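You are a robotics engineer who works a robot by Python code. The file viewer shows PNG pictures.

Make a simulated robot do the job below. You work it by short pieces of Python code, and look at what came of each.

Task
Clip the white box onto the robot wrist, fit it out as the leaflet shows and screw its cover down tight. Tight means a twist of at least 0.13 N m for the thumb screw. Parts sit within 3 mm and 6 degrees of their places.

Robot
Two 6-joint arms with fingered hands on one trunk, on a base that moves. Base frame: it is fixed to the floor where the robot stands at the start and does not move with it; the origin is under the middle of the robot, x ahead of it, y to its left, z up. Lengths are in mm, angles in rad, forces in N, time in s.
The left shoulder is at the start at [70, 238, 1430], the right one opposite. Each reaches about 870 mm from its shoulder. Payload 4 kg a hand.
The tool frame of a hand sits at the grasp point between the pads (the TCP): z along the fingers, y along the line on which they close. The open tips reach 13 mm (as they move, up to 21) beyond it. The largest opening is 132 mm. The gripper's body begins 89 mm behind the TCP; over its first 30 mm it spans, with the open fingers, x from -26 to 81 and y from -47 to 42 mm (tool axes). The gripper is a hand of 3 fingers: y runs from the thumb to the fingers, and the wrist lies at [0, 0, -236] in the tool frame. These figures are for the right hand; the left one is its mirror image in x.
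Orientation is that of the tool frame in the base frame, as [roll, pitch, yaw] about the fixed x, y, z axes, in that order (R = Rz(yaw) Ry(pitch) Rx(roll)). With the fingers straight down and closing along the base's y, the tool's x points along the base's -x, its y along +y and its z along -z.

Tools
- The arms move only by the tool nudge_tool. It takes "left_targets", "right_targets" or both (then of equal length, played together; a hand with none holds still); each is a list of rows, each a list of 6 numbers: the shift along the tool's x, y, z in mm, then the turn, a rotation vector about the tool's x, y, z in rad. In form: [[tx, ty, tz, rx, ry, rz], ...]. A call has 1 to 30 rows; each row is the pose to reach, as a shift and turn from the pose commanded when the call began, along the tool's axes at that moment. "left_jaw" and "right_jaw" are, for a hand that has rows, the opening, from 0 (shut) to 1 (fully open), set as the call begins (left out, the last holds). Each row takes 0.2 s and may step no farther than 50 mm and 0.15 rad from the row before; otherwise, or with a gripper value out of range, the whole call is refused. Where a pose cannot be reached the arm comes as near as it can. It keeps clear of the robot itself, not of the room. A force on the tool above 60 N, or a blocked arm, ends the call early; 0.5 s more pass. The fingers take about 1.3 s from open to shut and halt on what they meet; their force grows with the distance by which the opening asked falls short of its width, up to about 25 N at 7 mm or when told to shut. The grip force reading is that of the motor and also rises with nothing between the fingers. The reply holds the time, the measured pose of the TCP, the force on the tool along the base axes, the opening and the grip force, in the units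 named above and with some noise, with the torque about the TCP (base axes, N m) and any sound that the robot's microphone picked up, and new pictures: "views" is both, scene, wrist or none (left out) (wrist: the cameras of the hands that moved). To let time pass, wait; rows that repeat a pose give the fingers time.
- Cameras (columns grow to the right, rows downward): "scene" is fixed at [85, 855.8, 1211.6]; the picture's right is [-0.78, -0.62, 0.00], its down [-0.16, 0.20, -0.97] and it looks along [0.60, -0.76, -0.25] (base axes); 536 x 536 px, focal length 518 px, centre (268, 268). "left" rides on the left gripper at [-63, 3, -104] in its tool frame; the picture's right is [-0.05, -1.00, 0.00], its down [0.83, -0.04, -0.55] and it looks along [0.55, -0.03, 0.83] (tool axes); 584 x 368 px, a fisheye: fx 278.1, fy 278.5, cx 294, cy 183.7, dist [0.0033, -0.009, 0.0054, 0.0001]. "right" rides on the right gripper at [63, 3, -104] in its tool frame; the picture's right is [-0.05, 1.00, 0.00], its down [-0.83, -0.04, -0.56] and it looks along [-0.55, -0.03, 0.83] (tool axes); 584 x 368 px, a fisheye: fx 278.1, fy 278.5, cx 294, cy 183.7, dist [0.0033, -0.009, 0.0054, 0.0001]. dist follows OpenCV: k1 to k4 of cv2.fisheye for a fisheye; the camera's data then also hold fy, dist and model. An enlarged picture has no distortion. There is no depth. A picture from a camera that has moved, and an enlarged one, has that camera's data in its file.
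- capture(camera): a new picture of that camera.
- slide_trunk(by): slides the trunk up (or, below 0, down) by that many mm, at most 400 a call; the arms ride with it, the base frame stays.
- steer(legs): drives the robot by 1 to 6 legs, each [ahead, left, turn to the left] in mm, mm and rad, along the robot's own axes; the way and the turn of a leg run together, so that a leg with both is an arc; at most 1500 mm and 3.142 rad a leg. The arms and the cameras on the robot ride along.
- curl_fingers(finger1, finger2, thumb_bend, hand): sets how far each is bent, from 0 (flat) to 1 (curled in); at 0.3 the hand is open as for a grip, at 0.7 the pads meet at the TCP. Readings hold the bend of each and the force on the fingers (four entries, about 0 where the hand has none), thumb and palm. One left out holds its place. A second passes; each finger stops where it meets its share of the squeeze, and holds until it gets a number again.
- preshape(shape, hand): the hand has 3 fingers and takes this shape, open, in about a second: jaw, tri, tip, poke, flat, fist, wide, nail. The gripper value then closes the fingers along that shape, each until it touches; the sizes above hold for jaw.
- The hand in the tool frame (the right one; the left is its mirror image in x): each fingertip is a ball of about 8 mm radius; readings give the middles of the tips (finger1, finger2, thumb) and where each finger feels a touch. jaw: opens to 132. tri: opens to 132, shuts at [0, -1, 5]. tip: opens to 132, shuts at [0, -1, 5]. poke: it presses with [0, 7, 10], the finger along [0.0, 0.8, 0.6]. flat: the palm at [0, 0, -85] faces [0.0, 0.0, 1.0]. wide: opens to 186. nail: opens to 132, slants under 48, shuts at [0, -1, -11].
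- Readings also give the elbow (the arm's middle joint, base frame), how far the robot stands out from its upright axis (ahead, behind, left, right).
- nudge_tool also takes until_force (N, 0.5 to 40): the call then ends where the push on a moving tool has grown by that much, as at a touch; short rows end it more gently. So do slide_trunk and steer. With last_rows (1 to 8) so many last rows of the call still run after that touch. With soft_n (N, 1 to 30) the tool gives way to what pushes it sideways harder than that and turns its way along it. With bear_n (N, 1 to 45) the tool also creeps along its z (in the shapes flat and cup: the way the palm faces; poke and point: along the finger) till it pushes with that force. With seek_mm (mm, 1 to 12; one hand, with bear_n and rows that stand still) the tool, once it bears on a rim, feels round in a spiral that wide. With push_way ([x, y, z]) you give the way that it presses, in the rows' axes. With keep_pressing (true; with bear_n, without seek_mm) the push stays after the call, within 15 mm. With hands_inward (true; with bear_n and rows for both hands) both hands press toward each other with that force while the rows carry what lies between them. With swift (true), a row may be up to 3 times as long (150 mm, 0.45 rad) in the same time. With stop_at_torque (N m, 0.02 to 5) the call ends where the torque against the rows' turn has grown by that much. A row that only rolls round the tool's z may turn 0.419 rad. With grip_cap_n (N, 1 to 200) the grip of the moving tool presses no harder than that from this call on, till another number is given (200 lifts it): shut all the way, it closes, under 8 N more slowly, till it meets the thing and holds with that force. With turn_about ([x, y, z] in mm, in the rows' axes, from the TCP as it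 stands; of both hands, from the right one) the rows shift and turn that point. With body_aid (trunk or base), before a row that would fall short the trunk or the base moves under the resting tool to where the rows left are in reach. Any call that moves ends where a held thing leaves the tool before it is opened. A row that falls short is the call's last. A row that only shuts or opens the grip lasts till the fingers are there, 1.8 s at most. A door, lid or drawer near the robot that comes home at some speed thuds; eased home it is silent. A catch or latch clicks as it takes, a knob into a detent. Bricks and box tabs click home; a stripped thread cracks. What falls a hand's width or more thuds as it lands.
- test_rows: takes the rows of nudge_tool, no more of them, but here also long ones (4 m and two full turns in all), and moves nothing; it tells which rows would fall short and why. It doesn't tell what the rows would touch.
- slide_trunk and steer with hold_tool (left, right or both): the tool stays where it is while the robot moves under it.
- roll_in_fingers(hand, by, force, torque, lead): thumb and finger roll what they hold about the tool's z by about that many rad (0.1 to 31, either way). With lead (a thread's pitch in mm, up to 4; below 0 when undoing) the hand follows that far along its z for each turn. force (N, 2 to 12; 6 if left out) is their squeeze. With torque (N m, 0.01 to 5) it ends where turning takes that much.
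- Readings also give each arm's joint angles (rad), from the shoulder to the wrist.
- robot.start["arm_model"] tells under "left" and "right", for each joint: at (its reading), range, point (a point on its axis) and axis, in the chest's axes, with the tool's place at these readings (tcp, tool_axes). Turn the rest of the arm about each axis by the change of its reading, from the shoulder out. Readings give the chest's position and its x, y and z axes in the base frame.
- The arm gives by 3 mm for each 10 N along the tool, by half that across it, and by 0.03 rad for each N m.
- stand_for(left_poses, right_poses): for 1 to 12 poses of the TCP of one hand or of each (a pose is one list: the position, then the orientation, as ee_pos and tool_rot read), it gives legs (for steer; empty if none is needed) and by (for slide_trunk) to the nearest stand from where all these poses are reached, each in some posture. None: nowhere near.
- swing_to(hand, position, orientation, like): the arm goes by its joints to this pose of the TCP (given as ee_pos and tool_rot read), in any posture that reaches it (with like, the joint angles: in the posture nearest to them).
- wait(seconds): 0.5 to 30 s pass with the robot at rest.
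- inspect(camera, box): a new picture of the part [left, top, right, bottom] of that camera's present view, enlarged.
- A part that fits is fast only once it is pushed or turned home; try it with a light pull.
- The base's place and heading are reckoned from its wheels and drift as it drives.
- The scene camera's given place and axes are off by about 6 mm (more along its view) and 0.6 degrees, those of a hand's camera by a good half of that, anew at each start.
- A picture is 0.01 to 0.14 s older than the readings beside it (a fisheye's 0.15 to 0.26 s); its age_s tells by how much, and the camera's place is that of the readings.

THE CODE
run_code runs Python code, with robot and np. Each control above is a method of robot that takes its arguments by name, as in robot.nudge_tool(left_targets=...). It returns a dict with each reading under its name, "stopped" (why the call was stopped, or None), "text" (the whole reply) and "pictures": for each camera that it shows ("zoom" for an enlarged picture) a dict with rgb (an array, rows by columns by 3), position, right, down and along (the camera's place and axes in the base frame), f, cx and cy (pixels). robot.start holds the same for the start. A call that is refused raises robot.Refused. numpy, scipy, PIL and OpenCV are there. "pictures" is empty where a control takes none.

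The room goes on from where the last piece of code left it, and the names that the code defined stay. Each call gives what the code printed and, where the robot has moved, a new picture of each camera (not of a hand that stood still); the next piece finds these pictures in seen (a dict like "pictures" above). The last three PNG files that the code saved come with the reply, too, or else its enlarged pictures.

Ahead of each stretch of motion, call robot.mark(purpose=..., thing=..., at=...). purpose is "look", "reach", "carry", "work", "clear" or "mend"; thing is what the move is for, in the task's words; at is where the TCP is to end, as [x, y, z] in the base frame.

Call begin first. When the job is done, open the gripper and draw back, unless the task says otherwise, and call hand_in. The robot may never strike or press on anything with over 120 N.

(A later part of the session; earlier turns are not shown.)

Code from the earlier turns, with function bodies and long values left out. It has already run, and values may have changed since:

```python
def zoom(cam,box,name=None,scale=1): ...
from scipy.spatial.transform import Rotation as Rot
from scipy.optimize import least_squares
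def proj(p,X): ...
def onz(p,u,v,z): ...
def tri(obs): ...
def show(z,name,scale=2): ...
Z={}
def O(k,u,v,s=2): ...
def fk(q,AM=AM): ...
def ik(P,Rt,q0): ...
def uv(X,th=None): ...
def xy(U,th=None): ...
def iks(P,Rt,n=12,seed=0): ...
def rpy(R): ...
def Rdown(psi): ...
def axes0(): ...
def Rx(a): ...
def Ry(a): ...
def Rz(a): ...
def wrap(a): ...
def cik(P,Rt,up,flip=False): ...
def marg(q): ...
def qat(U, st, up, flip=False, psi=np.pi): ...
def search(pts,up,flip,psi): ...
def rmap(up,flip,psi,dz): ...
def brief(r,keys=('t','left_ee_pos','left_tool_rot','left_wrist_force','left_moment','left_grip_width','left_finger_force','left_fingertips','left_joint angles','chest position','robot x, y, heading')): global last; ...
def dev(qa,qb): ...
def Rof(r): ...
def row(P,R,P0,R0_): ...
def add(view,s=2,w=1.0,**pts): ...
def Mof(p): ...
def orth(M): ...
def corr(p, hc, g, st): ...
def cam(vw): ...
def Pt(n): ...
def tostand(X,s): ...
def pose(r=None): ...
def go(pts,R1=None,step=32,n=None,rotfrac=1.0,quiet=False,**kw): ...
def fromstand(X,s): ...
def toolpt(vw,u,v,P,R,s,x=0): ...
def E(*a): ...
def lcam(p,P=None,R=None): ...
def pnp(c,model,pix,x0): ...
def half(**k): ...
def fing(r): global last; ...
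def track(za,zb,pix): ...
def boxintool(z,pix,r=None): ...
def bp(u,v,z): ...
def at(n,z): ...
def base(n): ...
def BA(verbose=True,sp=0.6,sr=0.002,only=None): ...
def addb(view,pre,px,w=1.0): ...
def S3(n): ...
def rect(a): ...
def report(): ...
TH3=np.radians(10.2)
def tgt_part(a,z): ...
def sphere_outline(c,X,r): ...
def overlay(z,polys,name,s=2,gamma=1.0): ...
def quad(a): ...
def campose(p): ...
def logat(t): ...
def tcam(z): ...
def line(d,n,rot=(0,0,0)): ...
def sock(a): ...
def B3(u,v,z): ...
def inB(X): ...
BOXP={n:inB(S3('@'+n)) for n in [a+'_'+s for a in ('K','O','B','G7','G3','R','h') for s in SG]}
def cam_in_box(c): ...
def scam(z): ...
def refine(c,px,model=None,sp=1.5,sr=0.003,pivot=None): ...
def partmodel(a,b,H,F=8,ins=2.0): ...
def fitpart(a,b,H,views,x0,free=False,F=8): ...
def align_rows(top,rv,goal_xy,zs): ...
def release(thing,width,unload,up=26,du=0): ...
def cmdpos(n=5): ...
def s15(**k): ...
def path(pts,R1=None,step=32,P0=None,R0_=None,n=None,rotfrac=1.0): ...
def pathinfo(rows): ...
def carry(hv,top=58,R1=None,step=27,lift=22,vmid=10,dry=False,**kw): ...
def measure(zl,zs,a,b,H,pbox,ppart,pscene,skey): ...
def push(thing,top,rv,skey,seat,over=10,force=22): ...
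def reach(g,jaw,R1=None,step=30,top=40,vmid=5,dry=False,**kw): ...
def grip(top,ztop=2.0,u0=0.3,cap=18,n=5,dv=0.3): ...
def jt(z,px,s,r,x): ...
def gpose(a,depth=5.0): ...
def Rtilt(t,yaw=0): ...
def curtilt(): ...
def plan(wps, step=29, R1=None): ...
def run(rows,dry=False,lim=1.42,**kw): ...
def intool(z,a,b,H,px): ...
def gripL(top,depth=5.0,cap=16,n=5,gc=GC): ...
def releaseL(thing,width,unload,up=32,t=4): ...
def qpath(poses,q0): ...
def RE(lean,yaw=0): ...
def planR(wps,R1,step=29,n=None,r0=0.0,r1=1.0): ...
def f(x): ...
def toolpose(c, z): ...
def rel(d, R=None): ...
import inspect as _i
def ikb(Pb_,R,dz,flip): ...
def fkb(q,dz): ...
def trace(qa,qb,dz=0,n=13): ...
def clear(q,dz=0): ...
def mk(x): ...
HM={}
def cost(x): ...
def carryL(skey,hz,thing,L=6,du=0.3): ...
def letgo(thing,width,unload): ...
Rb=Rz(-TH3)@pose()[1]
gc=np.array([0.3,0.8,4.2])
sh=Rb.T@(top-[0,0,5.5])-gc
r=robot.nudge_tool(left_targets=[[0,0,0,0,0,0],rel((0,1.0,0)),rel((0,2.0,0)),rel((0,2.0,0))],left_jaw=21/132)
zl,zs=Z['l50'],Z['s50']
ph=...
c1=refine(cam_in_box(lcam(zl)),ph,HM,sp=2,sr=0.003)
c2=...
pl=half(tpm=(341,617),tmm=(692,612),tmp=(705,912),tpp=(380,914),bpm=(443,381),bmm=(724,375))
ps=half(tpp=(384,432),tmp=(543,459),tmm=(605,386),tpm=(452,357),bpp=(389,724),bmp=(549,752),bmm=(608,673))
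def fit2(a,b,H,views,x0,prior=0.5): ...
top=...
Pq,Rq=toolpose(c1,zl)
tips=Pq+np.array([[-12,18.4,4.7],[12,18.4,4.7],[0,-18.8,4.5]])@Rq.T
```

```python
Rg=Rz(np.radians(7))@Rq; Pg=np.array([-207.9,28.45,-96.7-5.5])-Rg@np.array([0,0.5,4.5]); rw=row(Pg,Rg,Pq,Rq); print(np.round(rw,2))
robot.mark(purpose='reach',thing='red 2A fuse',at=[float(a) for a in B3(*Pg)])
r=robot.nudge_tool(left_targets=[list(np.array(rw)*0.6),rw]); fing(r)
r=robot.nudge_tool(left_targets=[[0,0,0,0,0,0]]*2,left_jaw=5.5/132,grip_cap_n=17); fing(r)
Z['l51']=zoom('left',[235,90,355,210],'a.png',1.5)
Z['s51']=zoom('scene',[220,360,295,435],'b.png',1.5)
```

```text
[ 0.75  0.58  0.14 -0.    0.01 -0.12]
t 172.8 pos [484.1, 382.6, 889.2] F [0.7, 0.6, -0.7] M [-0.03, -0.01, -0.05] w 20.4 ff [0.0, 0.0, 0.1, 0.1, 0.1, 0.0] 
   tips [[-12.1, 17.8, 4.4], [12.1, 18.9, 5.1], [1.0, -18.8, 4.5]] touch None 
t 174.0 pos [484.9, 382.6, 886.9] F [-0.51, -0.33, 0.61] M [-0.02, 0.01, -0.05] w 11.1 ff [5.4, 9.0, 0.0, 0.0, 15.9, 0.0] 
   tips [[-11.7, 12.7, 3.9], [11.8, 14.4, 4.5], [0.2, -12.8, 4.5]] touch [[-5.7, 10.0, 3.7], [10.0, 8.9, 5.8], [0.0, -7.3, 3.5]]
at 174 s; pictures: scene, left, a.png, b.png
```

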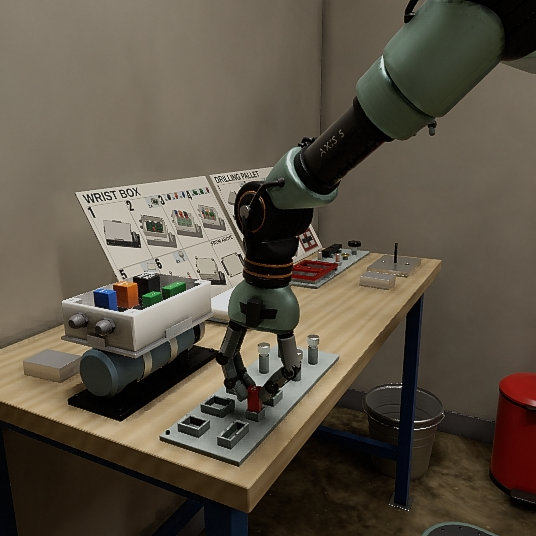

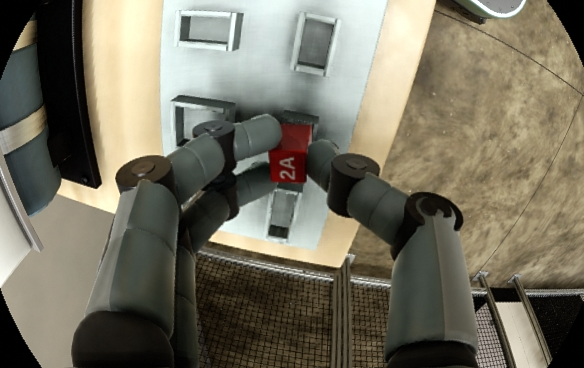

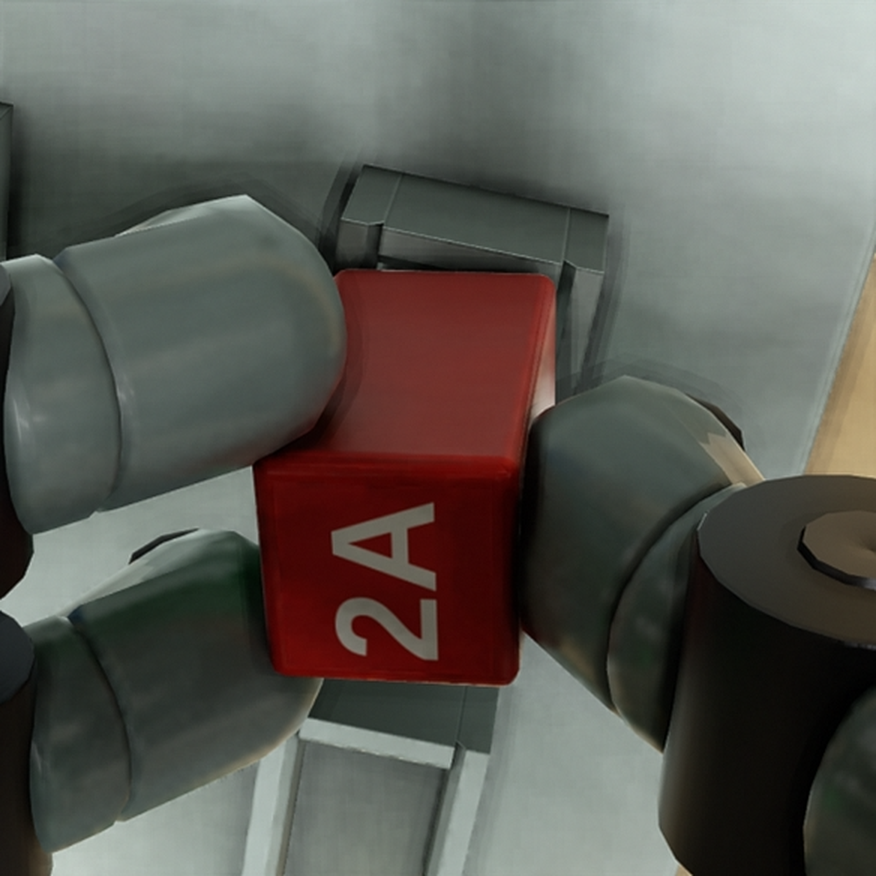

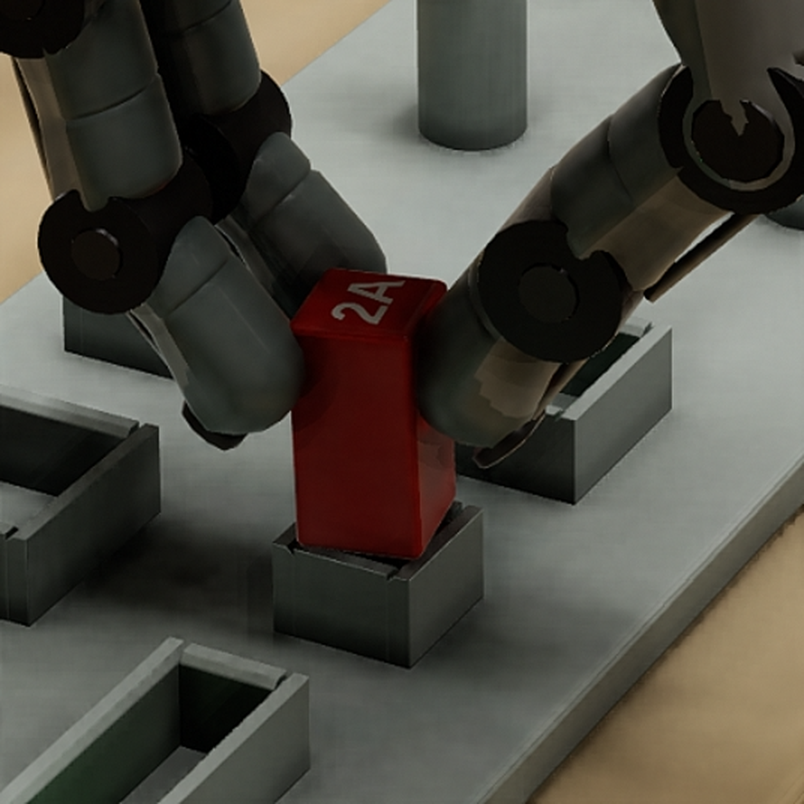

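```python
robot.mark(purpose='carry',thing='red 2A fuse',at=[float(x) for x in B3(-28,50,1)])
r=robot.nudge_tool(left_targets=[rel((0,0,3)),rel((0,0,8)),rel((0.5,0,15))]); fing(r)
Z['l52']=zoom('left',[235,90,355,210],'a.png',1.5)
Z['s52']=zoom('scene',[220,350,295,425],'b.png',1.5)
```

```text
t 175.2 pos [483.7, 381.6, 904.1] F [-0.1, 0.2, -0.3] M [0.01, -0.03, 0.04] w 8.7 ff [3.9, 10.7, 0.0, 0.0, 12.7, 0.0] 
   tips [[-11.7, 9.4, 3.7], [11.9, 14.7, 6.3], [-0.6, -10.3, 3.2]] touch [[-6.6, 8.0, 4.6], [11.1, 9.1, 5.1], [1.2, -4.9, 4.0]]
at 175 s; pictures: scene, left, a.png, b.png
```

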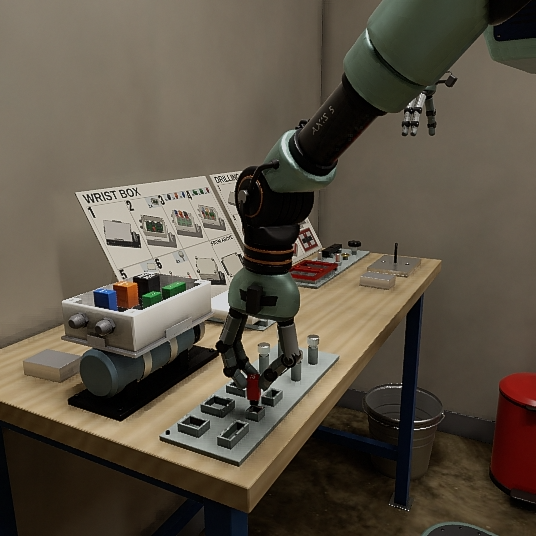

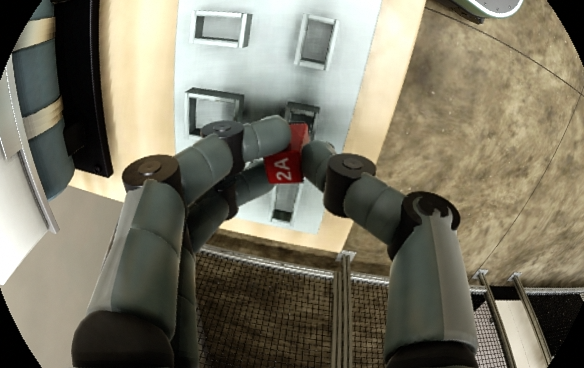

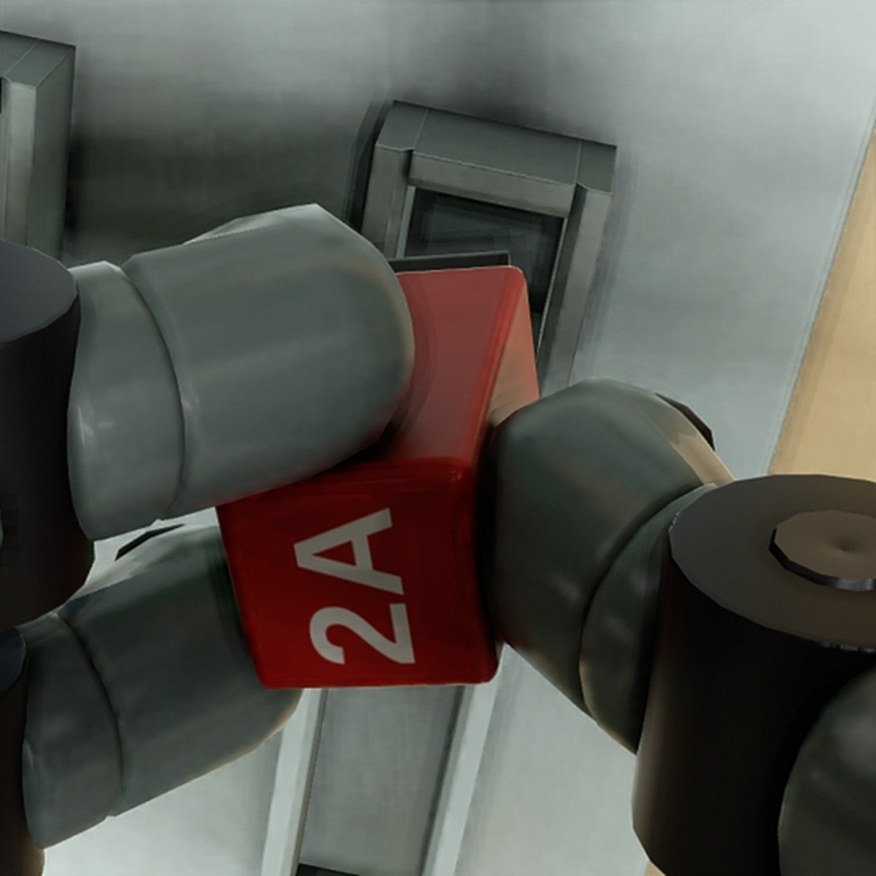

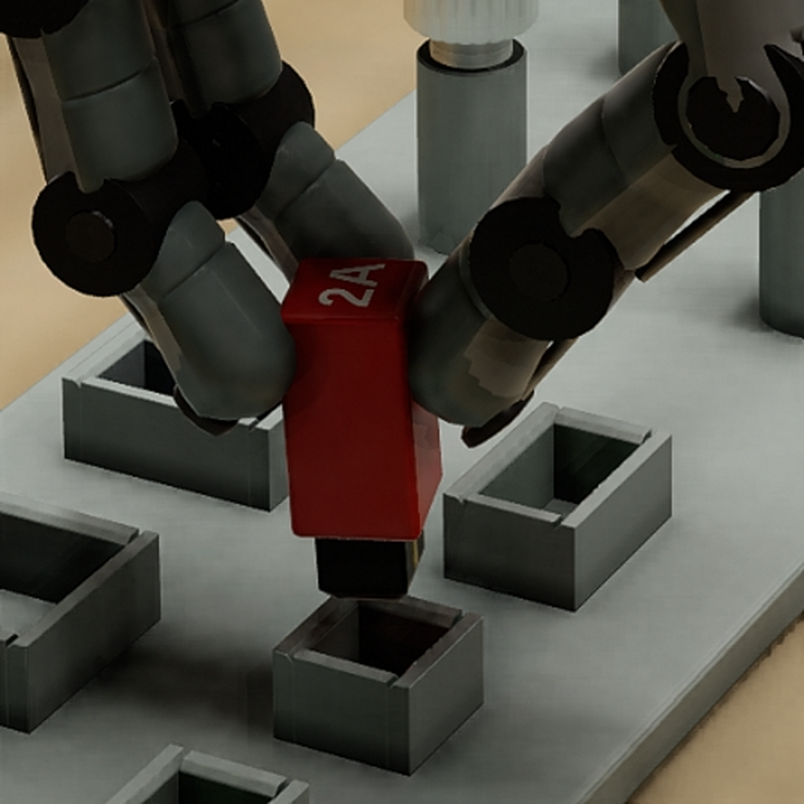

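```python
zl,zs=Z['l52'],Z['s52']
c1=refine(cam_in_box(lcam(zl)),s15(rtpm=(377,146),rtmm=(612,194),rbpm=(395,100),rbmm=(616,146)),HM,sp=2,sr=0.003); c2=scam(zs); c2['position']=c2['position']+[-.09,.12,.04]
pl=s15(tmm=(472,457),tmp=(498,682),tpp=(260,688),tpm=(214,480),bmm=(522,265),fmm=(509,256))
del pl['tpm']
ps=s15(tpp=(281,313),tmp=(402,322),tmm=(428,261),tpm=(302,255),bpp=(292,537),bmp=(421,540),bmm=(443,473),fpp=(318,586),fmp=(408,590))
top,rv=fit2(16,16,29.5,[(c1,pl,1),(c2,ps,1)],np.array([-208,28,-82.]))
Pq,Rq=toolpose(c1,zl); Rp=Rot.from_rotvec(rv).as_matrix(); print('in tool',Rq.T@(top-Pq)); Rn=Rp.T@Rq; print(Rn,np.degrees(np.arctan2(Rn[1,1],Rn[0,1])))
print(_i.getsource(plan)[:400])
```

```text
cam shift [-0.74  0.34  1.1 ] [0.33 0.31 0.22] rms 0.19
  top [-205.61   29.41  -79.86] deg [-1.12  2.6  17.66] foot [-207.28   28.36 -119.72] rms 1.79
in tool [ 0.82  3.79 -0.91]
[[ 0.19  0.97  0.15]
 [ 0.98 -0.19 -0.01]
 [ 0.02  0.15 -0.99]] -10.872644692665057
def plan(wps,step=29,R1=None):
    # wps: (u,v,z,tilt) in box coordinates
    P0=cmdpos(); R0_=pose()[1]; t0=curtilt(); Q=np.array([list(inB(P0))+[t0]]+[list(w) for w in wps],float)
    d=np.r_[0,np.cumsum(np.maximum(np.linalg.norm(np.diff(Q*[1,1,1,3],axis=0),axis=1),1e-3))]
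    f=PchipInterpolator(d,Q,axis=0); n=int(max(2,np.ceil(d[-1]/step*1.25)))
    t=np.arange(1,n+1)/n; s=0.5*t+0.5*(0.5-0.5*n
at 175 s; pictures: none, as the robot has not moved
```

```python
a=inB(cmdpos()); k=inB(sock('R')); Rn2=Ry(np.radians(0.8))@Rn; e_=np.array([k[0],k[1],21.0])-Rn2@(Rq.T@(top-Pq)); print(a,k,e_)
rows=plan([(a[0]+14,a[1]-1,a[2]+32,3),(-152,25,-10,0),(-108,18,42,0),(-68,38,56,3),(e_[0]-5,e_[1]-1,48,7),(e_[0],e_[1],e_[2]+13,8),(*e_,8)],step=28,R1=Rz(TH3)@Rn2)
r=run(rows)
if r:
    Z['l53']=zoom('left',[215,70,375,230],'a.png',2)
    Z['s53']=zoom('scene',[95,262,170,337],'b.png',1.5)
    c1=cam_in_box(lcam(Z['l53']))
    for n in BOXP:
        p_=proj(c1,BOXP[n])*2
        if (p_>0).all() and (p_<1168).all(): print(n,p_.round(0),end='; ')
```

```text
[-209.01   27.65  -82.77] [-27.95  50.26 -26.26] [-31.67  50.15  19.56]
[[-205. -198. -187. -170. -151. -134. -116.  -96.  -74.  -52.  -37.  -32.  -32.]
 [  27.   27.   26.   26.   25.   22.   19.   22.   35.   44.   49.   50.   50.]
 [ -71.  -56.  -41.  -26.   -8.   14.   36.   48.   56.   54.   48.   32.   20.]] 
q2 [1.12 1.19 1.25 1.25 1.26 1.32 1.35 1.28 1.24 1.17 1.11 1.05 1.01]
t 178.3 pos [656.8, 435.4, 1004.1] F [1.0, 0.6, -0.2] M [0.0, -0.03, -0.02] w 9.1 ff [1.7, 8.0, 0.0, 0.0, 7.4, 0.0] 
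   tips [[-12.1, 9.9, 4.1], [12.0, 14.1, 5.3], [-0.8, -11.6, 4.5]] touch [[-6.2, 9.1, 4.7], [10.2, 9.3, 5.3], [2.2, -4.9, 5.0]] 
[3.0, -0.015, 1.559]
O_mp [97. 83.]; B_mm [168. 334.]; B_mp [217. 531.]; G3_pp [465. 102.]; G3_mp [694.  75.]; R_pp [540. 549.]; R_pm [505. 352.]; R_mm [719. 332.]; R_mp [741. 536.]; h_mp [974. 906.];
at 178 s; pictures: scene, left, a.png, b.png
```

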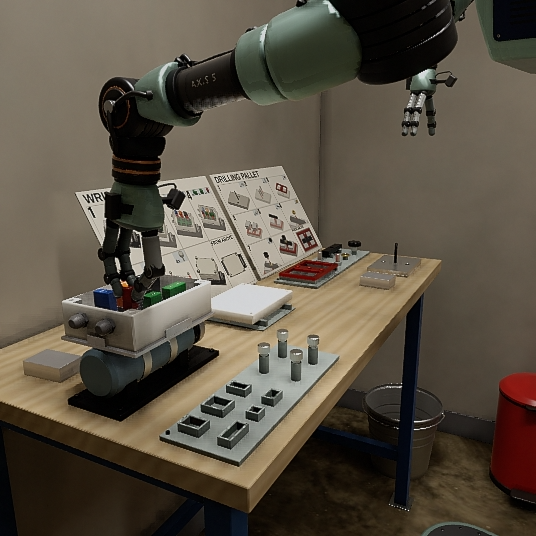

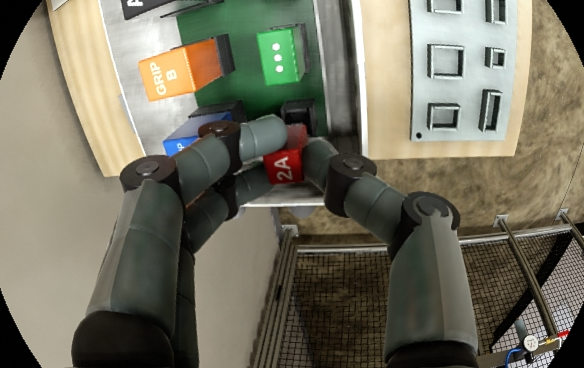

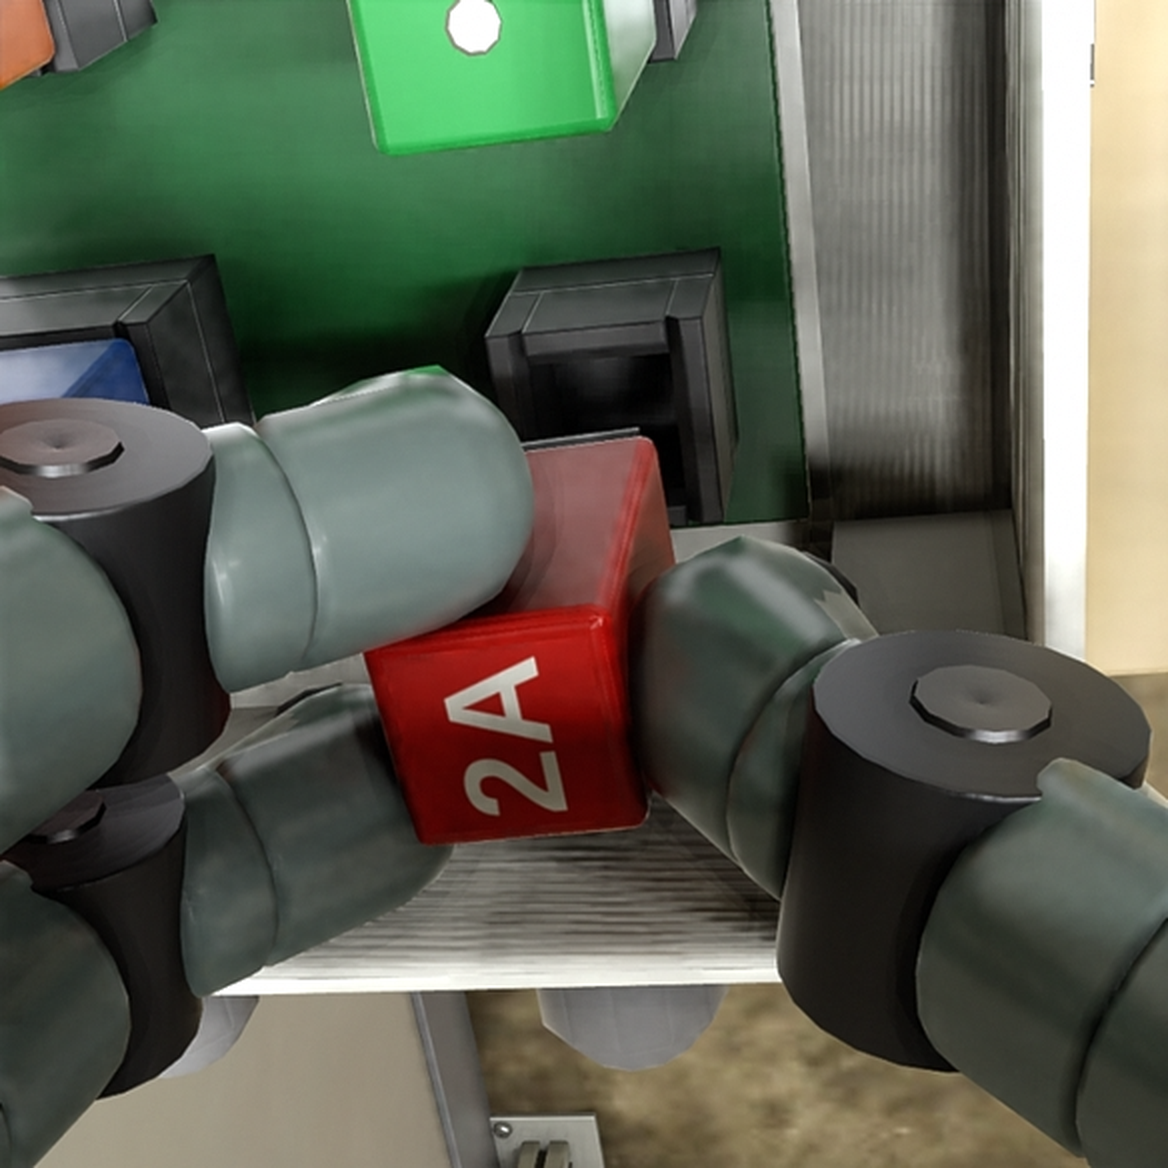

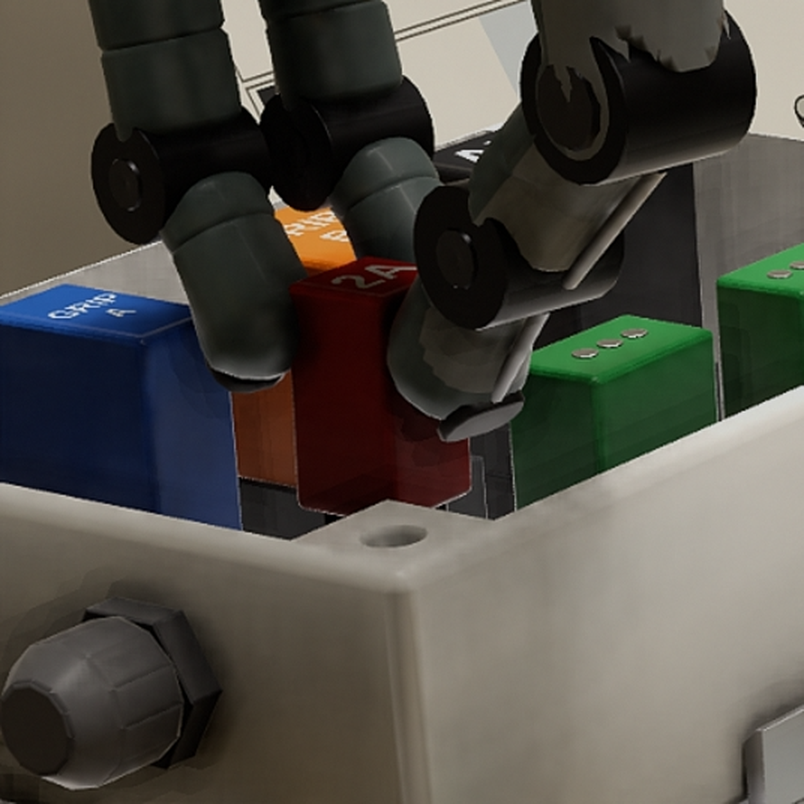

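```python
zl,zs=Z['l53'],Z['s53']
c1=refine(cam_in_box(lcam(zl)),half(R_pm=(486,338),R_mm=(702,317),G3_mp=(676,58),B_mm=(149,320),O_mp=(77,70)),sp=2); c2=scam(zs); c2['position']=c2['position']+np.array([-.2,.23,.16])
print([(n,(proj(c2,BOXP[n])*1.5).round(0)) for n in ('h_mp',)])
pl=half(tmm=(606,603),tmp=(648,825),tpp=(422,845),bmm=(653,434),fmm=(639,429))
ps=s15(tpp=(290,283),tmp=(384,296),tpm=(362,256),bpp=(299,507),bmm=(471,488))
top,rv=fit2(16,16,29.5,[(c1,pl,1),(c2,ps,1)],np.array([-28,50,20.]),prior=0.2)
top,rv=fit2(16,16,29.5,[(c1,pl,1),(c2,ps,.5)],np.array([-28,50,20.]),prior=0.2)
print(inB(sock('R')),toolpose(c1,zl)[0],inB(pose()[0]))
mm=partmodel(16,16,29.5,8.4,2.4); Rp=Rot.from_rotvec(rv).as_matrix()
def edges(c,mm,top,Rp): return [(proj(c,np.array([top+Rp@mm[l+s_] for s_ in ('pp','pm','mm','mp','pp')])),'yellow') for l in 'tbf']
overlay(zl,edges(c1,mm,top,Rp),'a.png',1.5,0.8); overlay(zs,edges(c2,mm,top,Rp),'b.png',1.5,0.7)
```

```text
cam shift [-1.21  1.27 -0.  ] [ 0.51  0.92 -1.26] rms 0.55
[('h_mp', array([396., 537.]))]
  top [-27.33  50.9   21.47] deg [ 2.21 -0.48  3.83] foot [-27.05  52.44 -18.4 ] rms 1.14
  top [-27.38  50.87  21.44] deg [ 2.27 -0.75  3.45] foot [-26.9   52.47 -18.43] rms 0.74
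[-27.95  50.26 -26.26] [-31.01  51.16  19.67] [-29.01  50.19  17.9 ]
at 178 s; pictures: a.png, b.png
```

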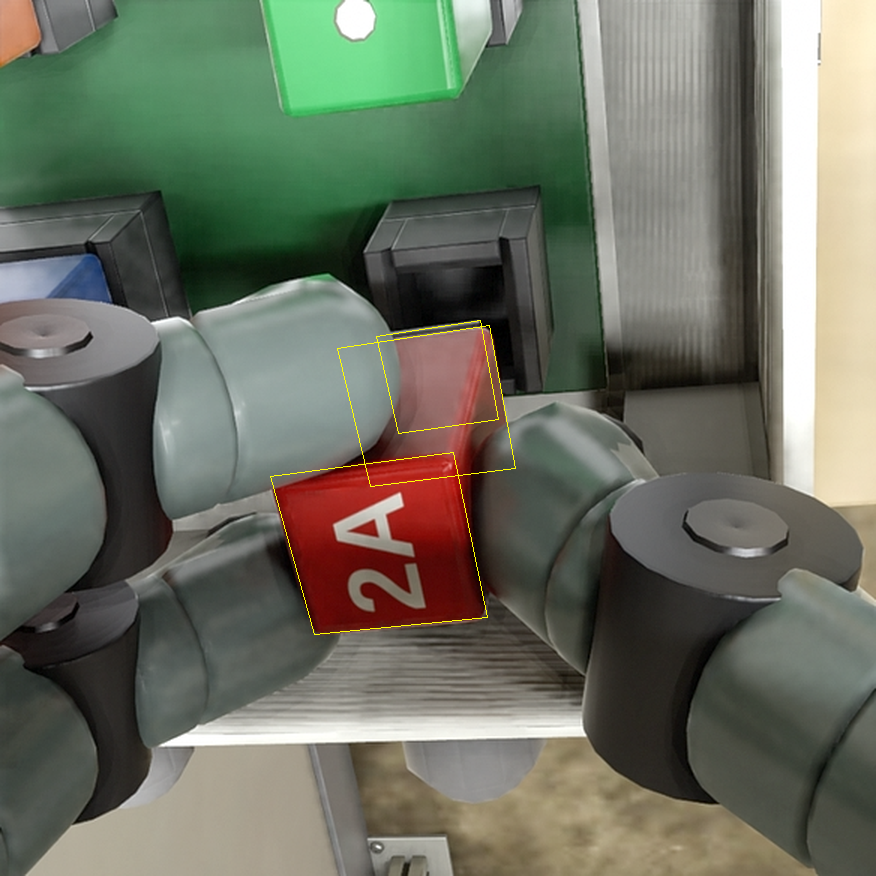

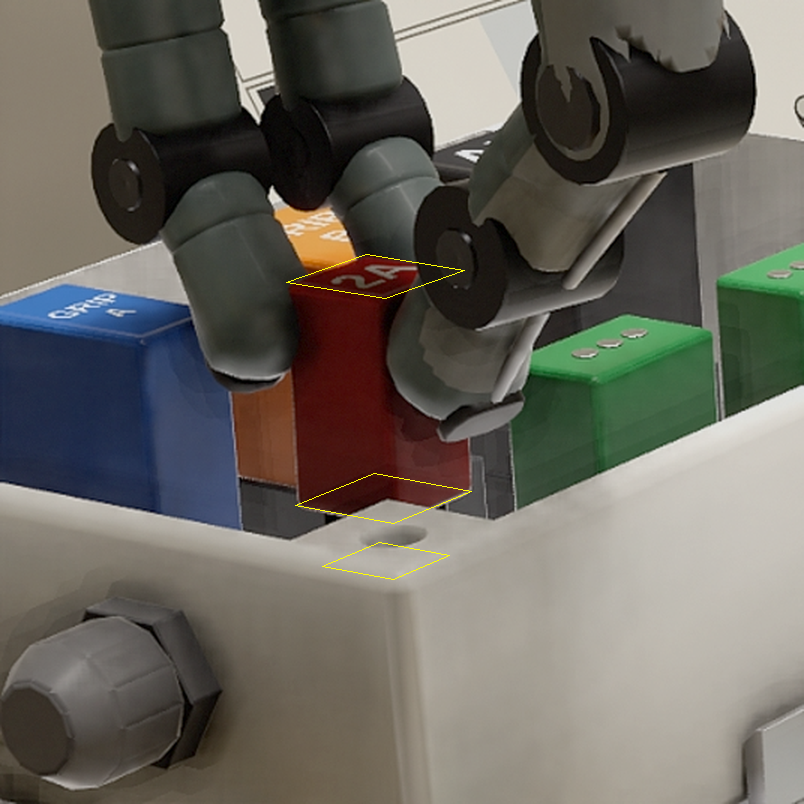

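```python
top=np.array([-27.35,50.9,21.45]); rv=np.radians([2.1,-0.6,4.3]); ks=inB(sock('R'))
rows=align_rows(top,rv,ks,[19.5,16.5,13.5,11,8.5,6.5,5]); rows[0]=list(np.array(rows[0])*0.75)
robot.mark(purpose='work',thing='red 2A fuse',at=[float(a) for a in B3(-31,50,1.5)])
r=robot.nudge_tool(left_targets=rows,until_force=7); fing(r); print([l for l in r['text'].split('\n') if 'heard' in l],inB(pose()[0]),inB(cmdpos(3)))
Z['l54']=zoom('left',[215,70,375,230],'a.png',1.5)
Z['s54']=zoom('scene',[95,262,170,337],'b.png',1.5)
```

```text
t 180.2 pos [654.5, 433.9, 992.4] F [-0.7, 1.4, 5.0] M [0.02, -0.02, 0.0] w 10.3 ff [2.1, 13.1, 0.0, 0.1, 15.0, 0.1] 
   tips [[-11.2, 8.5, 3.9], [12.0, 14.1, 5.3], [0.4, -10.2, 3.0]] touch [[-5.2, 6.5, 2.4], [9.6, 8.1, 4.1], [2.0, -4.8, 3.9]] 
[] [-31.54  49.12   6.2 ] [-32.21  48.86   3.62]
at 180 s; pictures: scene, left, a.png, b.png
```

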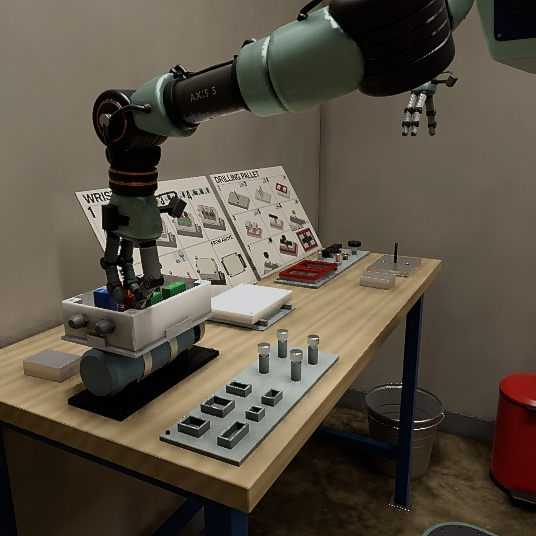

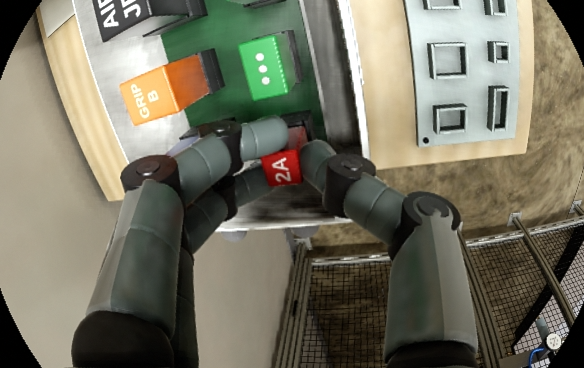

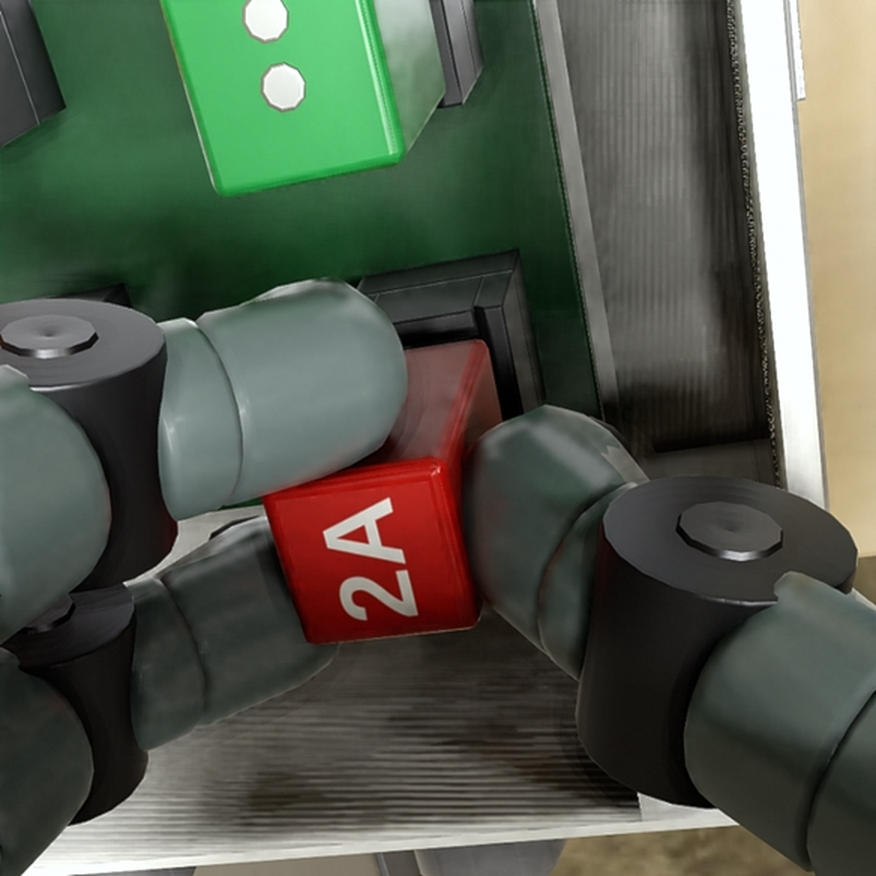

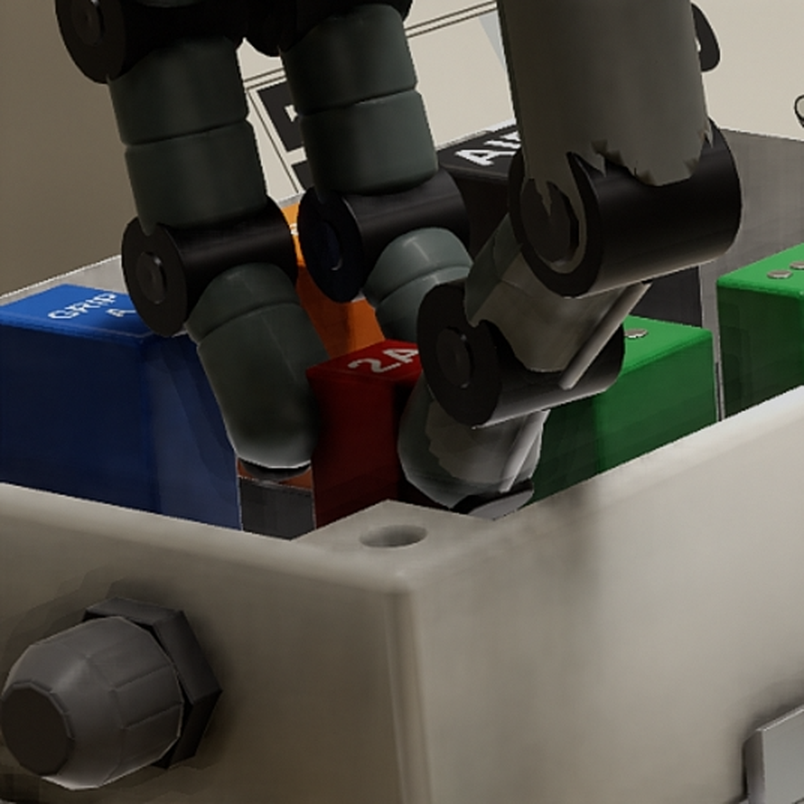

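```python
r=robot.nudge_tool(left_targets=[rel((0,0,-d)) for d in (2.5,5,7.5,10,12)],until_force=16); fing(r); print([l for l in r['text'].split('\n') if 'heard' in l],inB(pose()[0]),inB(cmdpos(3)))
Z['l55']=zoom('left',[215,70,375,230],'a.png',1.5)
Z['s55']=zoom('scene',[95,262,170,337],'b.png',1.5)
```

```text
t 181.5 pos [654.1, 433.7, 985.6] F [-1.9, 2.3, 15.1] M [0.07, -0.04, 0.0] w 10.8 ff [2.3, 15.5, 0.0, 0.0, 18.4, 0.1] 
   tips [[-12.5, 7.7, 4.7], [12.0, 14.1, 5.3], [-0.2, -10.6, 2.5]] touch [[-4.3, 6.2, 3.3], [9.3, 10.2, 3.5], [1.8, -5.7, 3.5]] 
['heard: snap'] [-31.97  48.99  -0.6 ] [-31.71  49.25  -8.03]
at 181 s; pictures: scene, left, a.png, b.png
```

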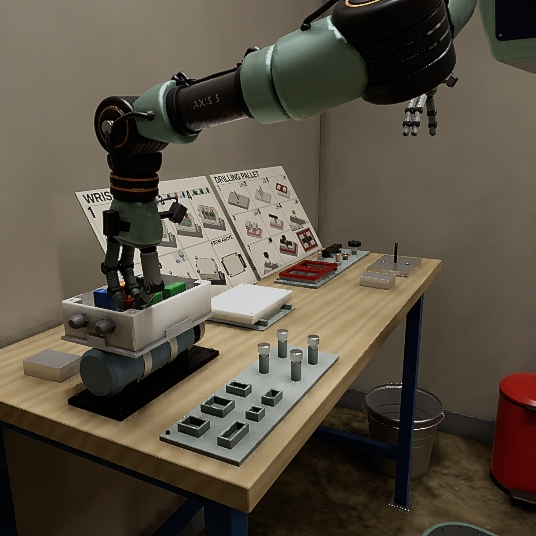

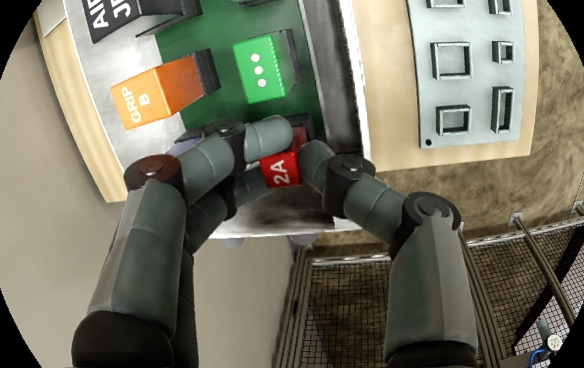

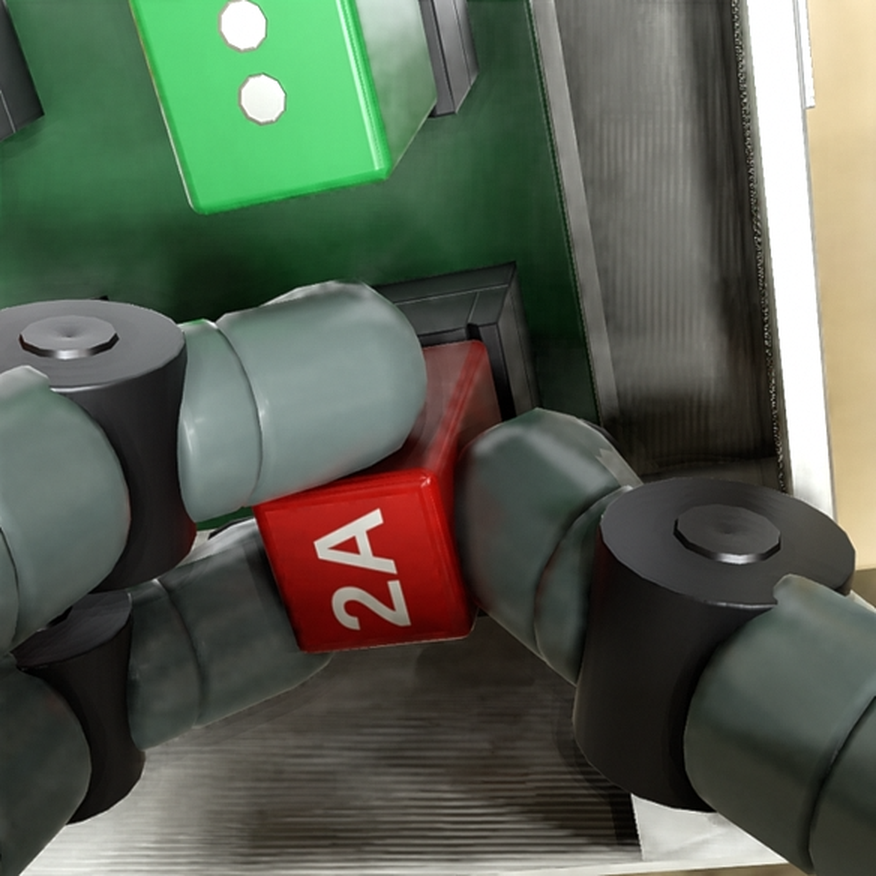

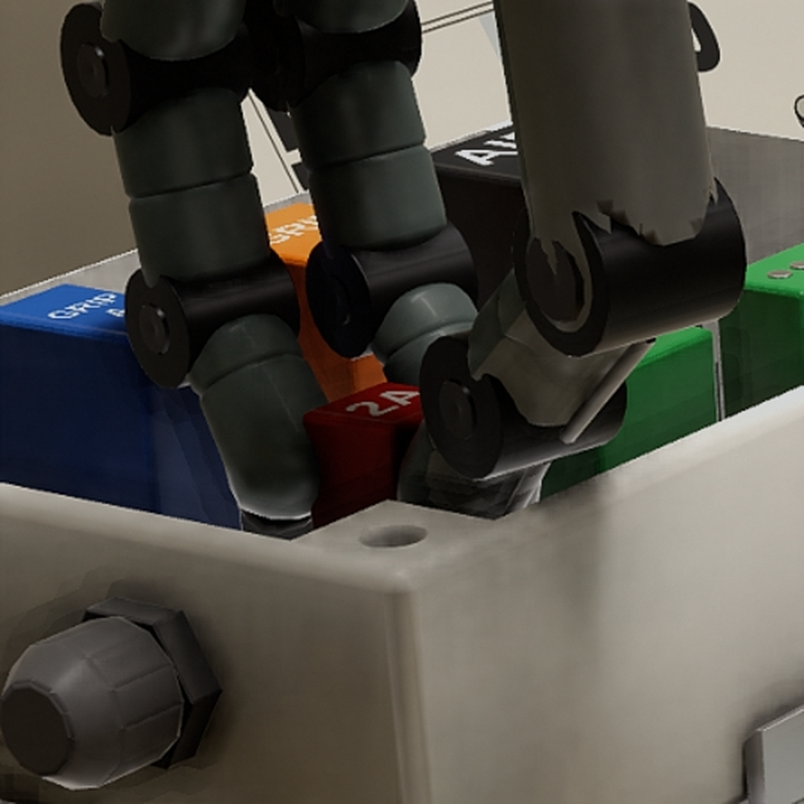

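```python
r=letgo('red 2A fuse',18.5,6.8)
Z['l56']=zoom('left',[215,70,375,230],'a.png',1.5)
```

```text
t 182.1 pos [653.2, 435.0, 985.7] F [-2.0, 0.9, 3.8] M [0.07, 0.01, 0.01] w 10.7 ff [2.8, 13.7, 0.1, 0.1, 16.6, 0.0] 
   tips [[-12.5, 7.7, 4.7], [12.0, 14.1, 5.3], [0.0, -10.7, 2.2]] touch [[-4.9, 5.4, 3.3], [10.2, 8.9, 4.6], [2.6, -4.3, 3.2]] 
t 184.1 pos [653.4, 435.0, 986.1] F [-0.73, 0.21, 0.39] M [0.0, 0.02, 0.01] w 15.8 ff [0.4, 0.1, 0.0, 0.0, 0.0, 0.1] 
   tips [[-12.9, 11.7, 3.2], [12.0, 17.0, 4.1], [0.6, -15.2, 2.6]] touch None
at 184 s; pictures: scene, left, a.png
```

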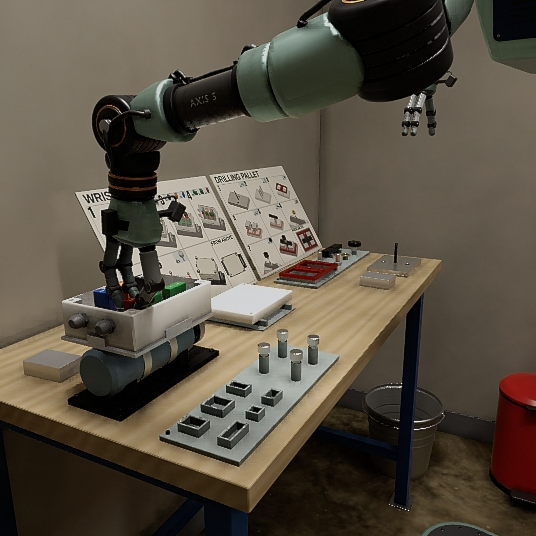

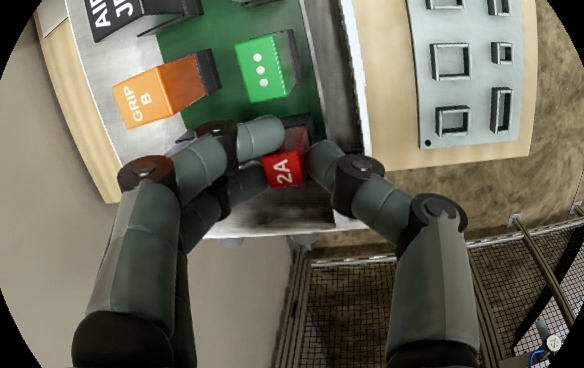

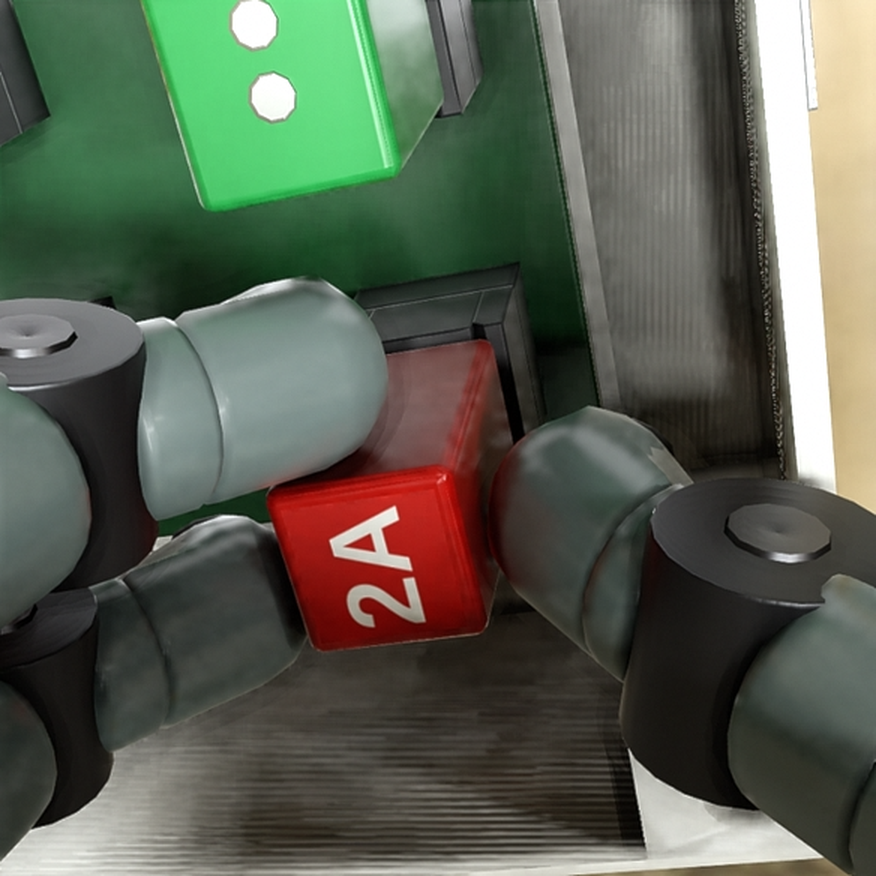

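```python
r=robot.nudge_tool(left_targets=[rel((0,-0.2,3)),rel((0,-0.4,10)),rel((0,-0.5,22)),rel((0,-3,38))]); fing(r)
Z['l57']=zoom('left',[130,0,390,260],'a.png',2)
Z['s57']=zoom('scene',[85,245,195,355],'b.png',2)
Z['s58']=zoom('scene',[200,255,305,360],'c.png',2)
```

```text
t 185.3 pos [655.3, 431.0, 1024.4] F [0.4, -1.1, -0.1] M [-0.02, 0.03, 0.02] w 18.1 ff [0.0, 0.0, 0.0, 0.0, 0.0, 0.0] 
   tips [[-12.0, 16.3, 4.9], [12.0, 17.0, 4.1], [0.0, -17.1, 3.8]] touch None
at 185 s; pictures: scene, left, a.png, b.png, c.png
```

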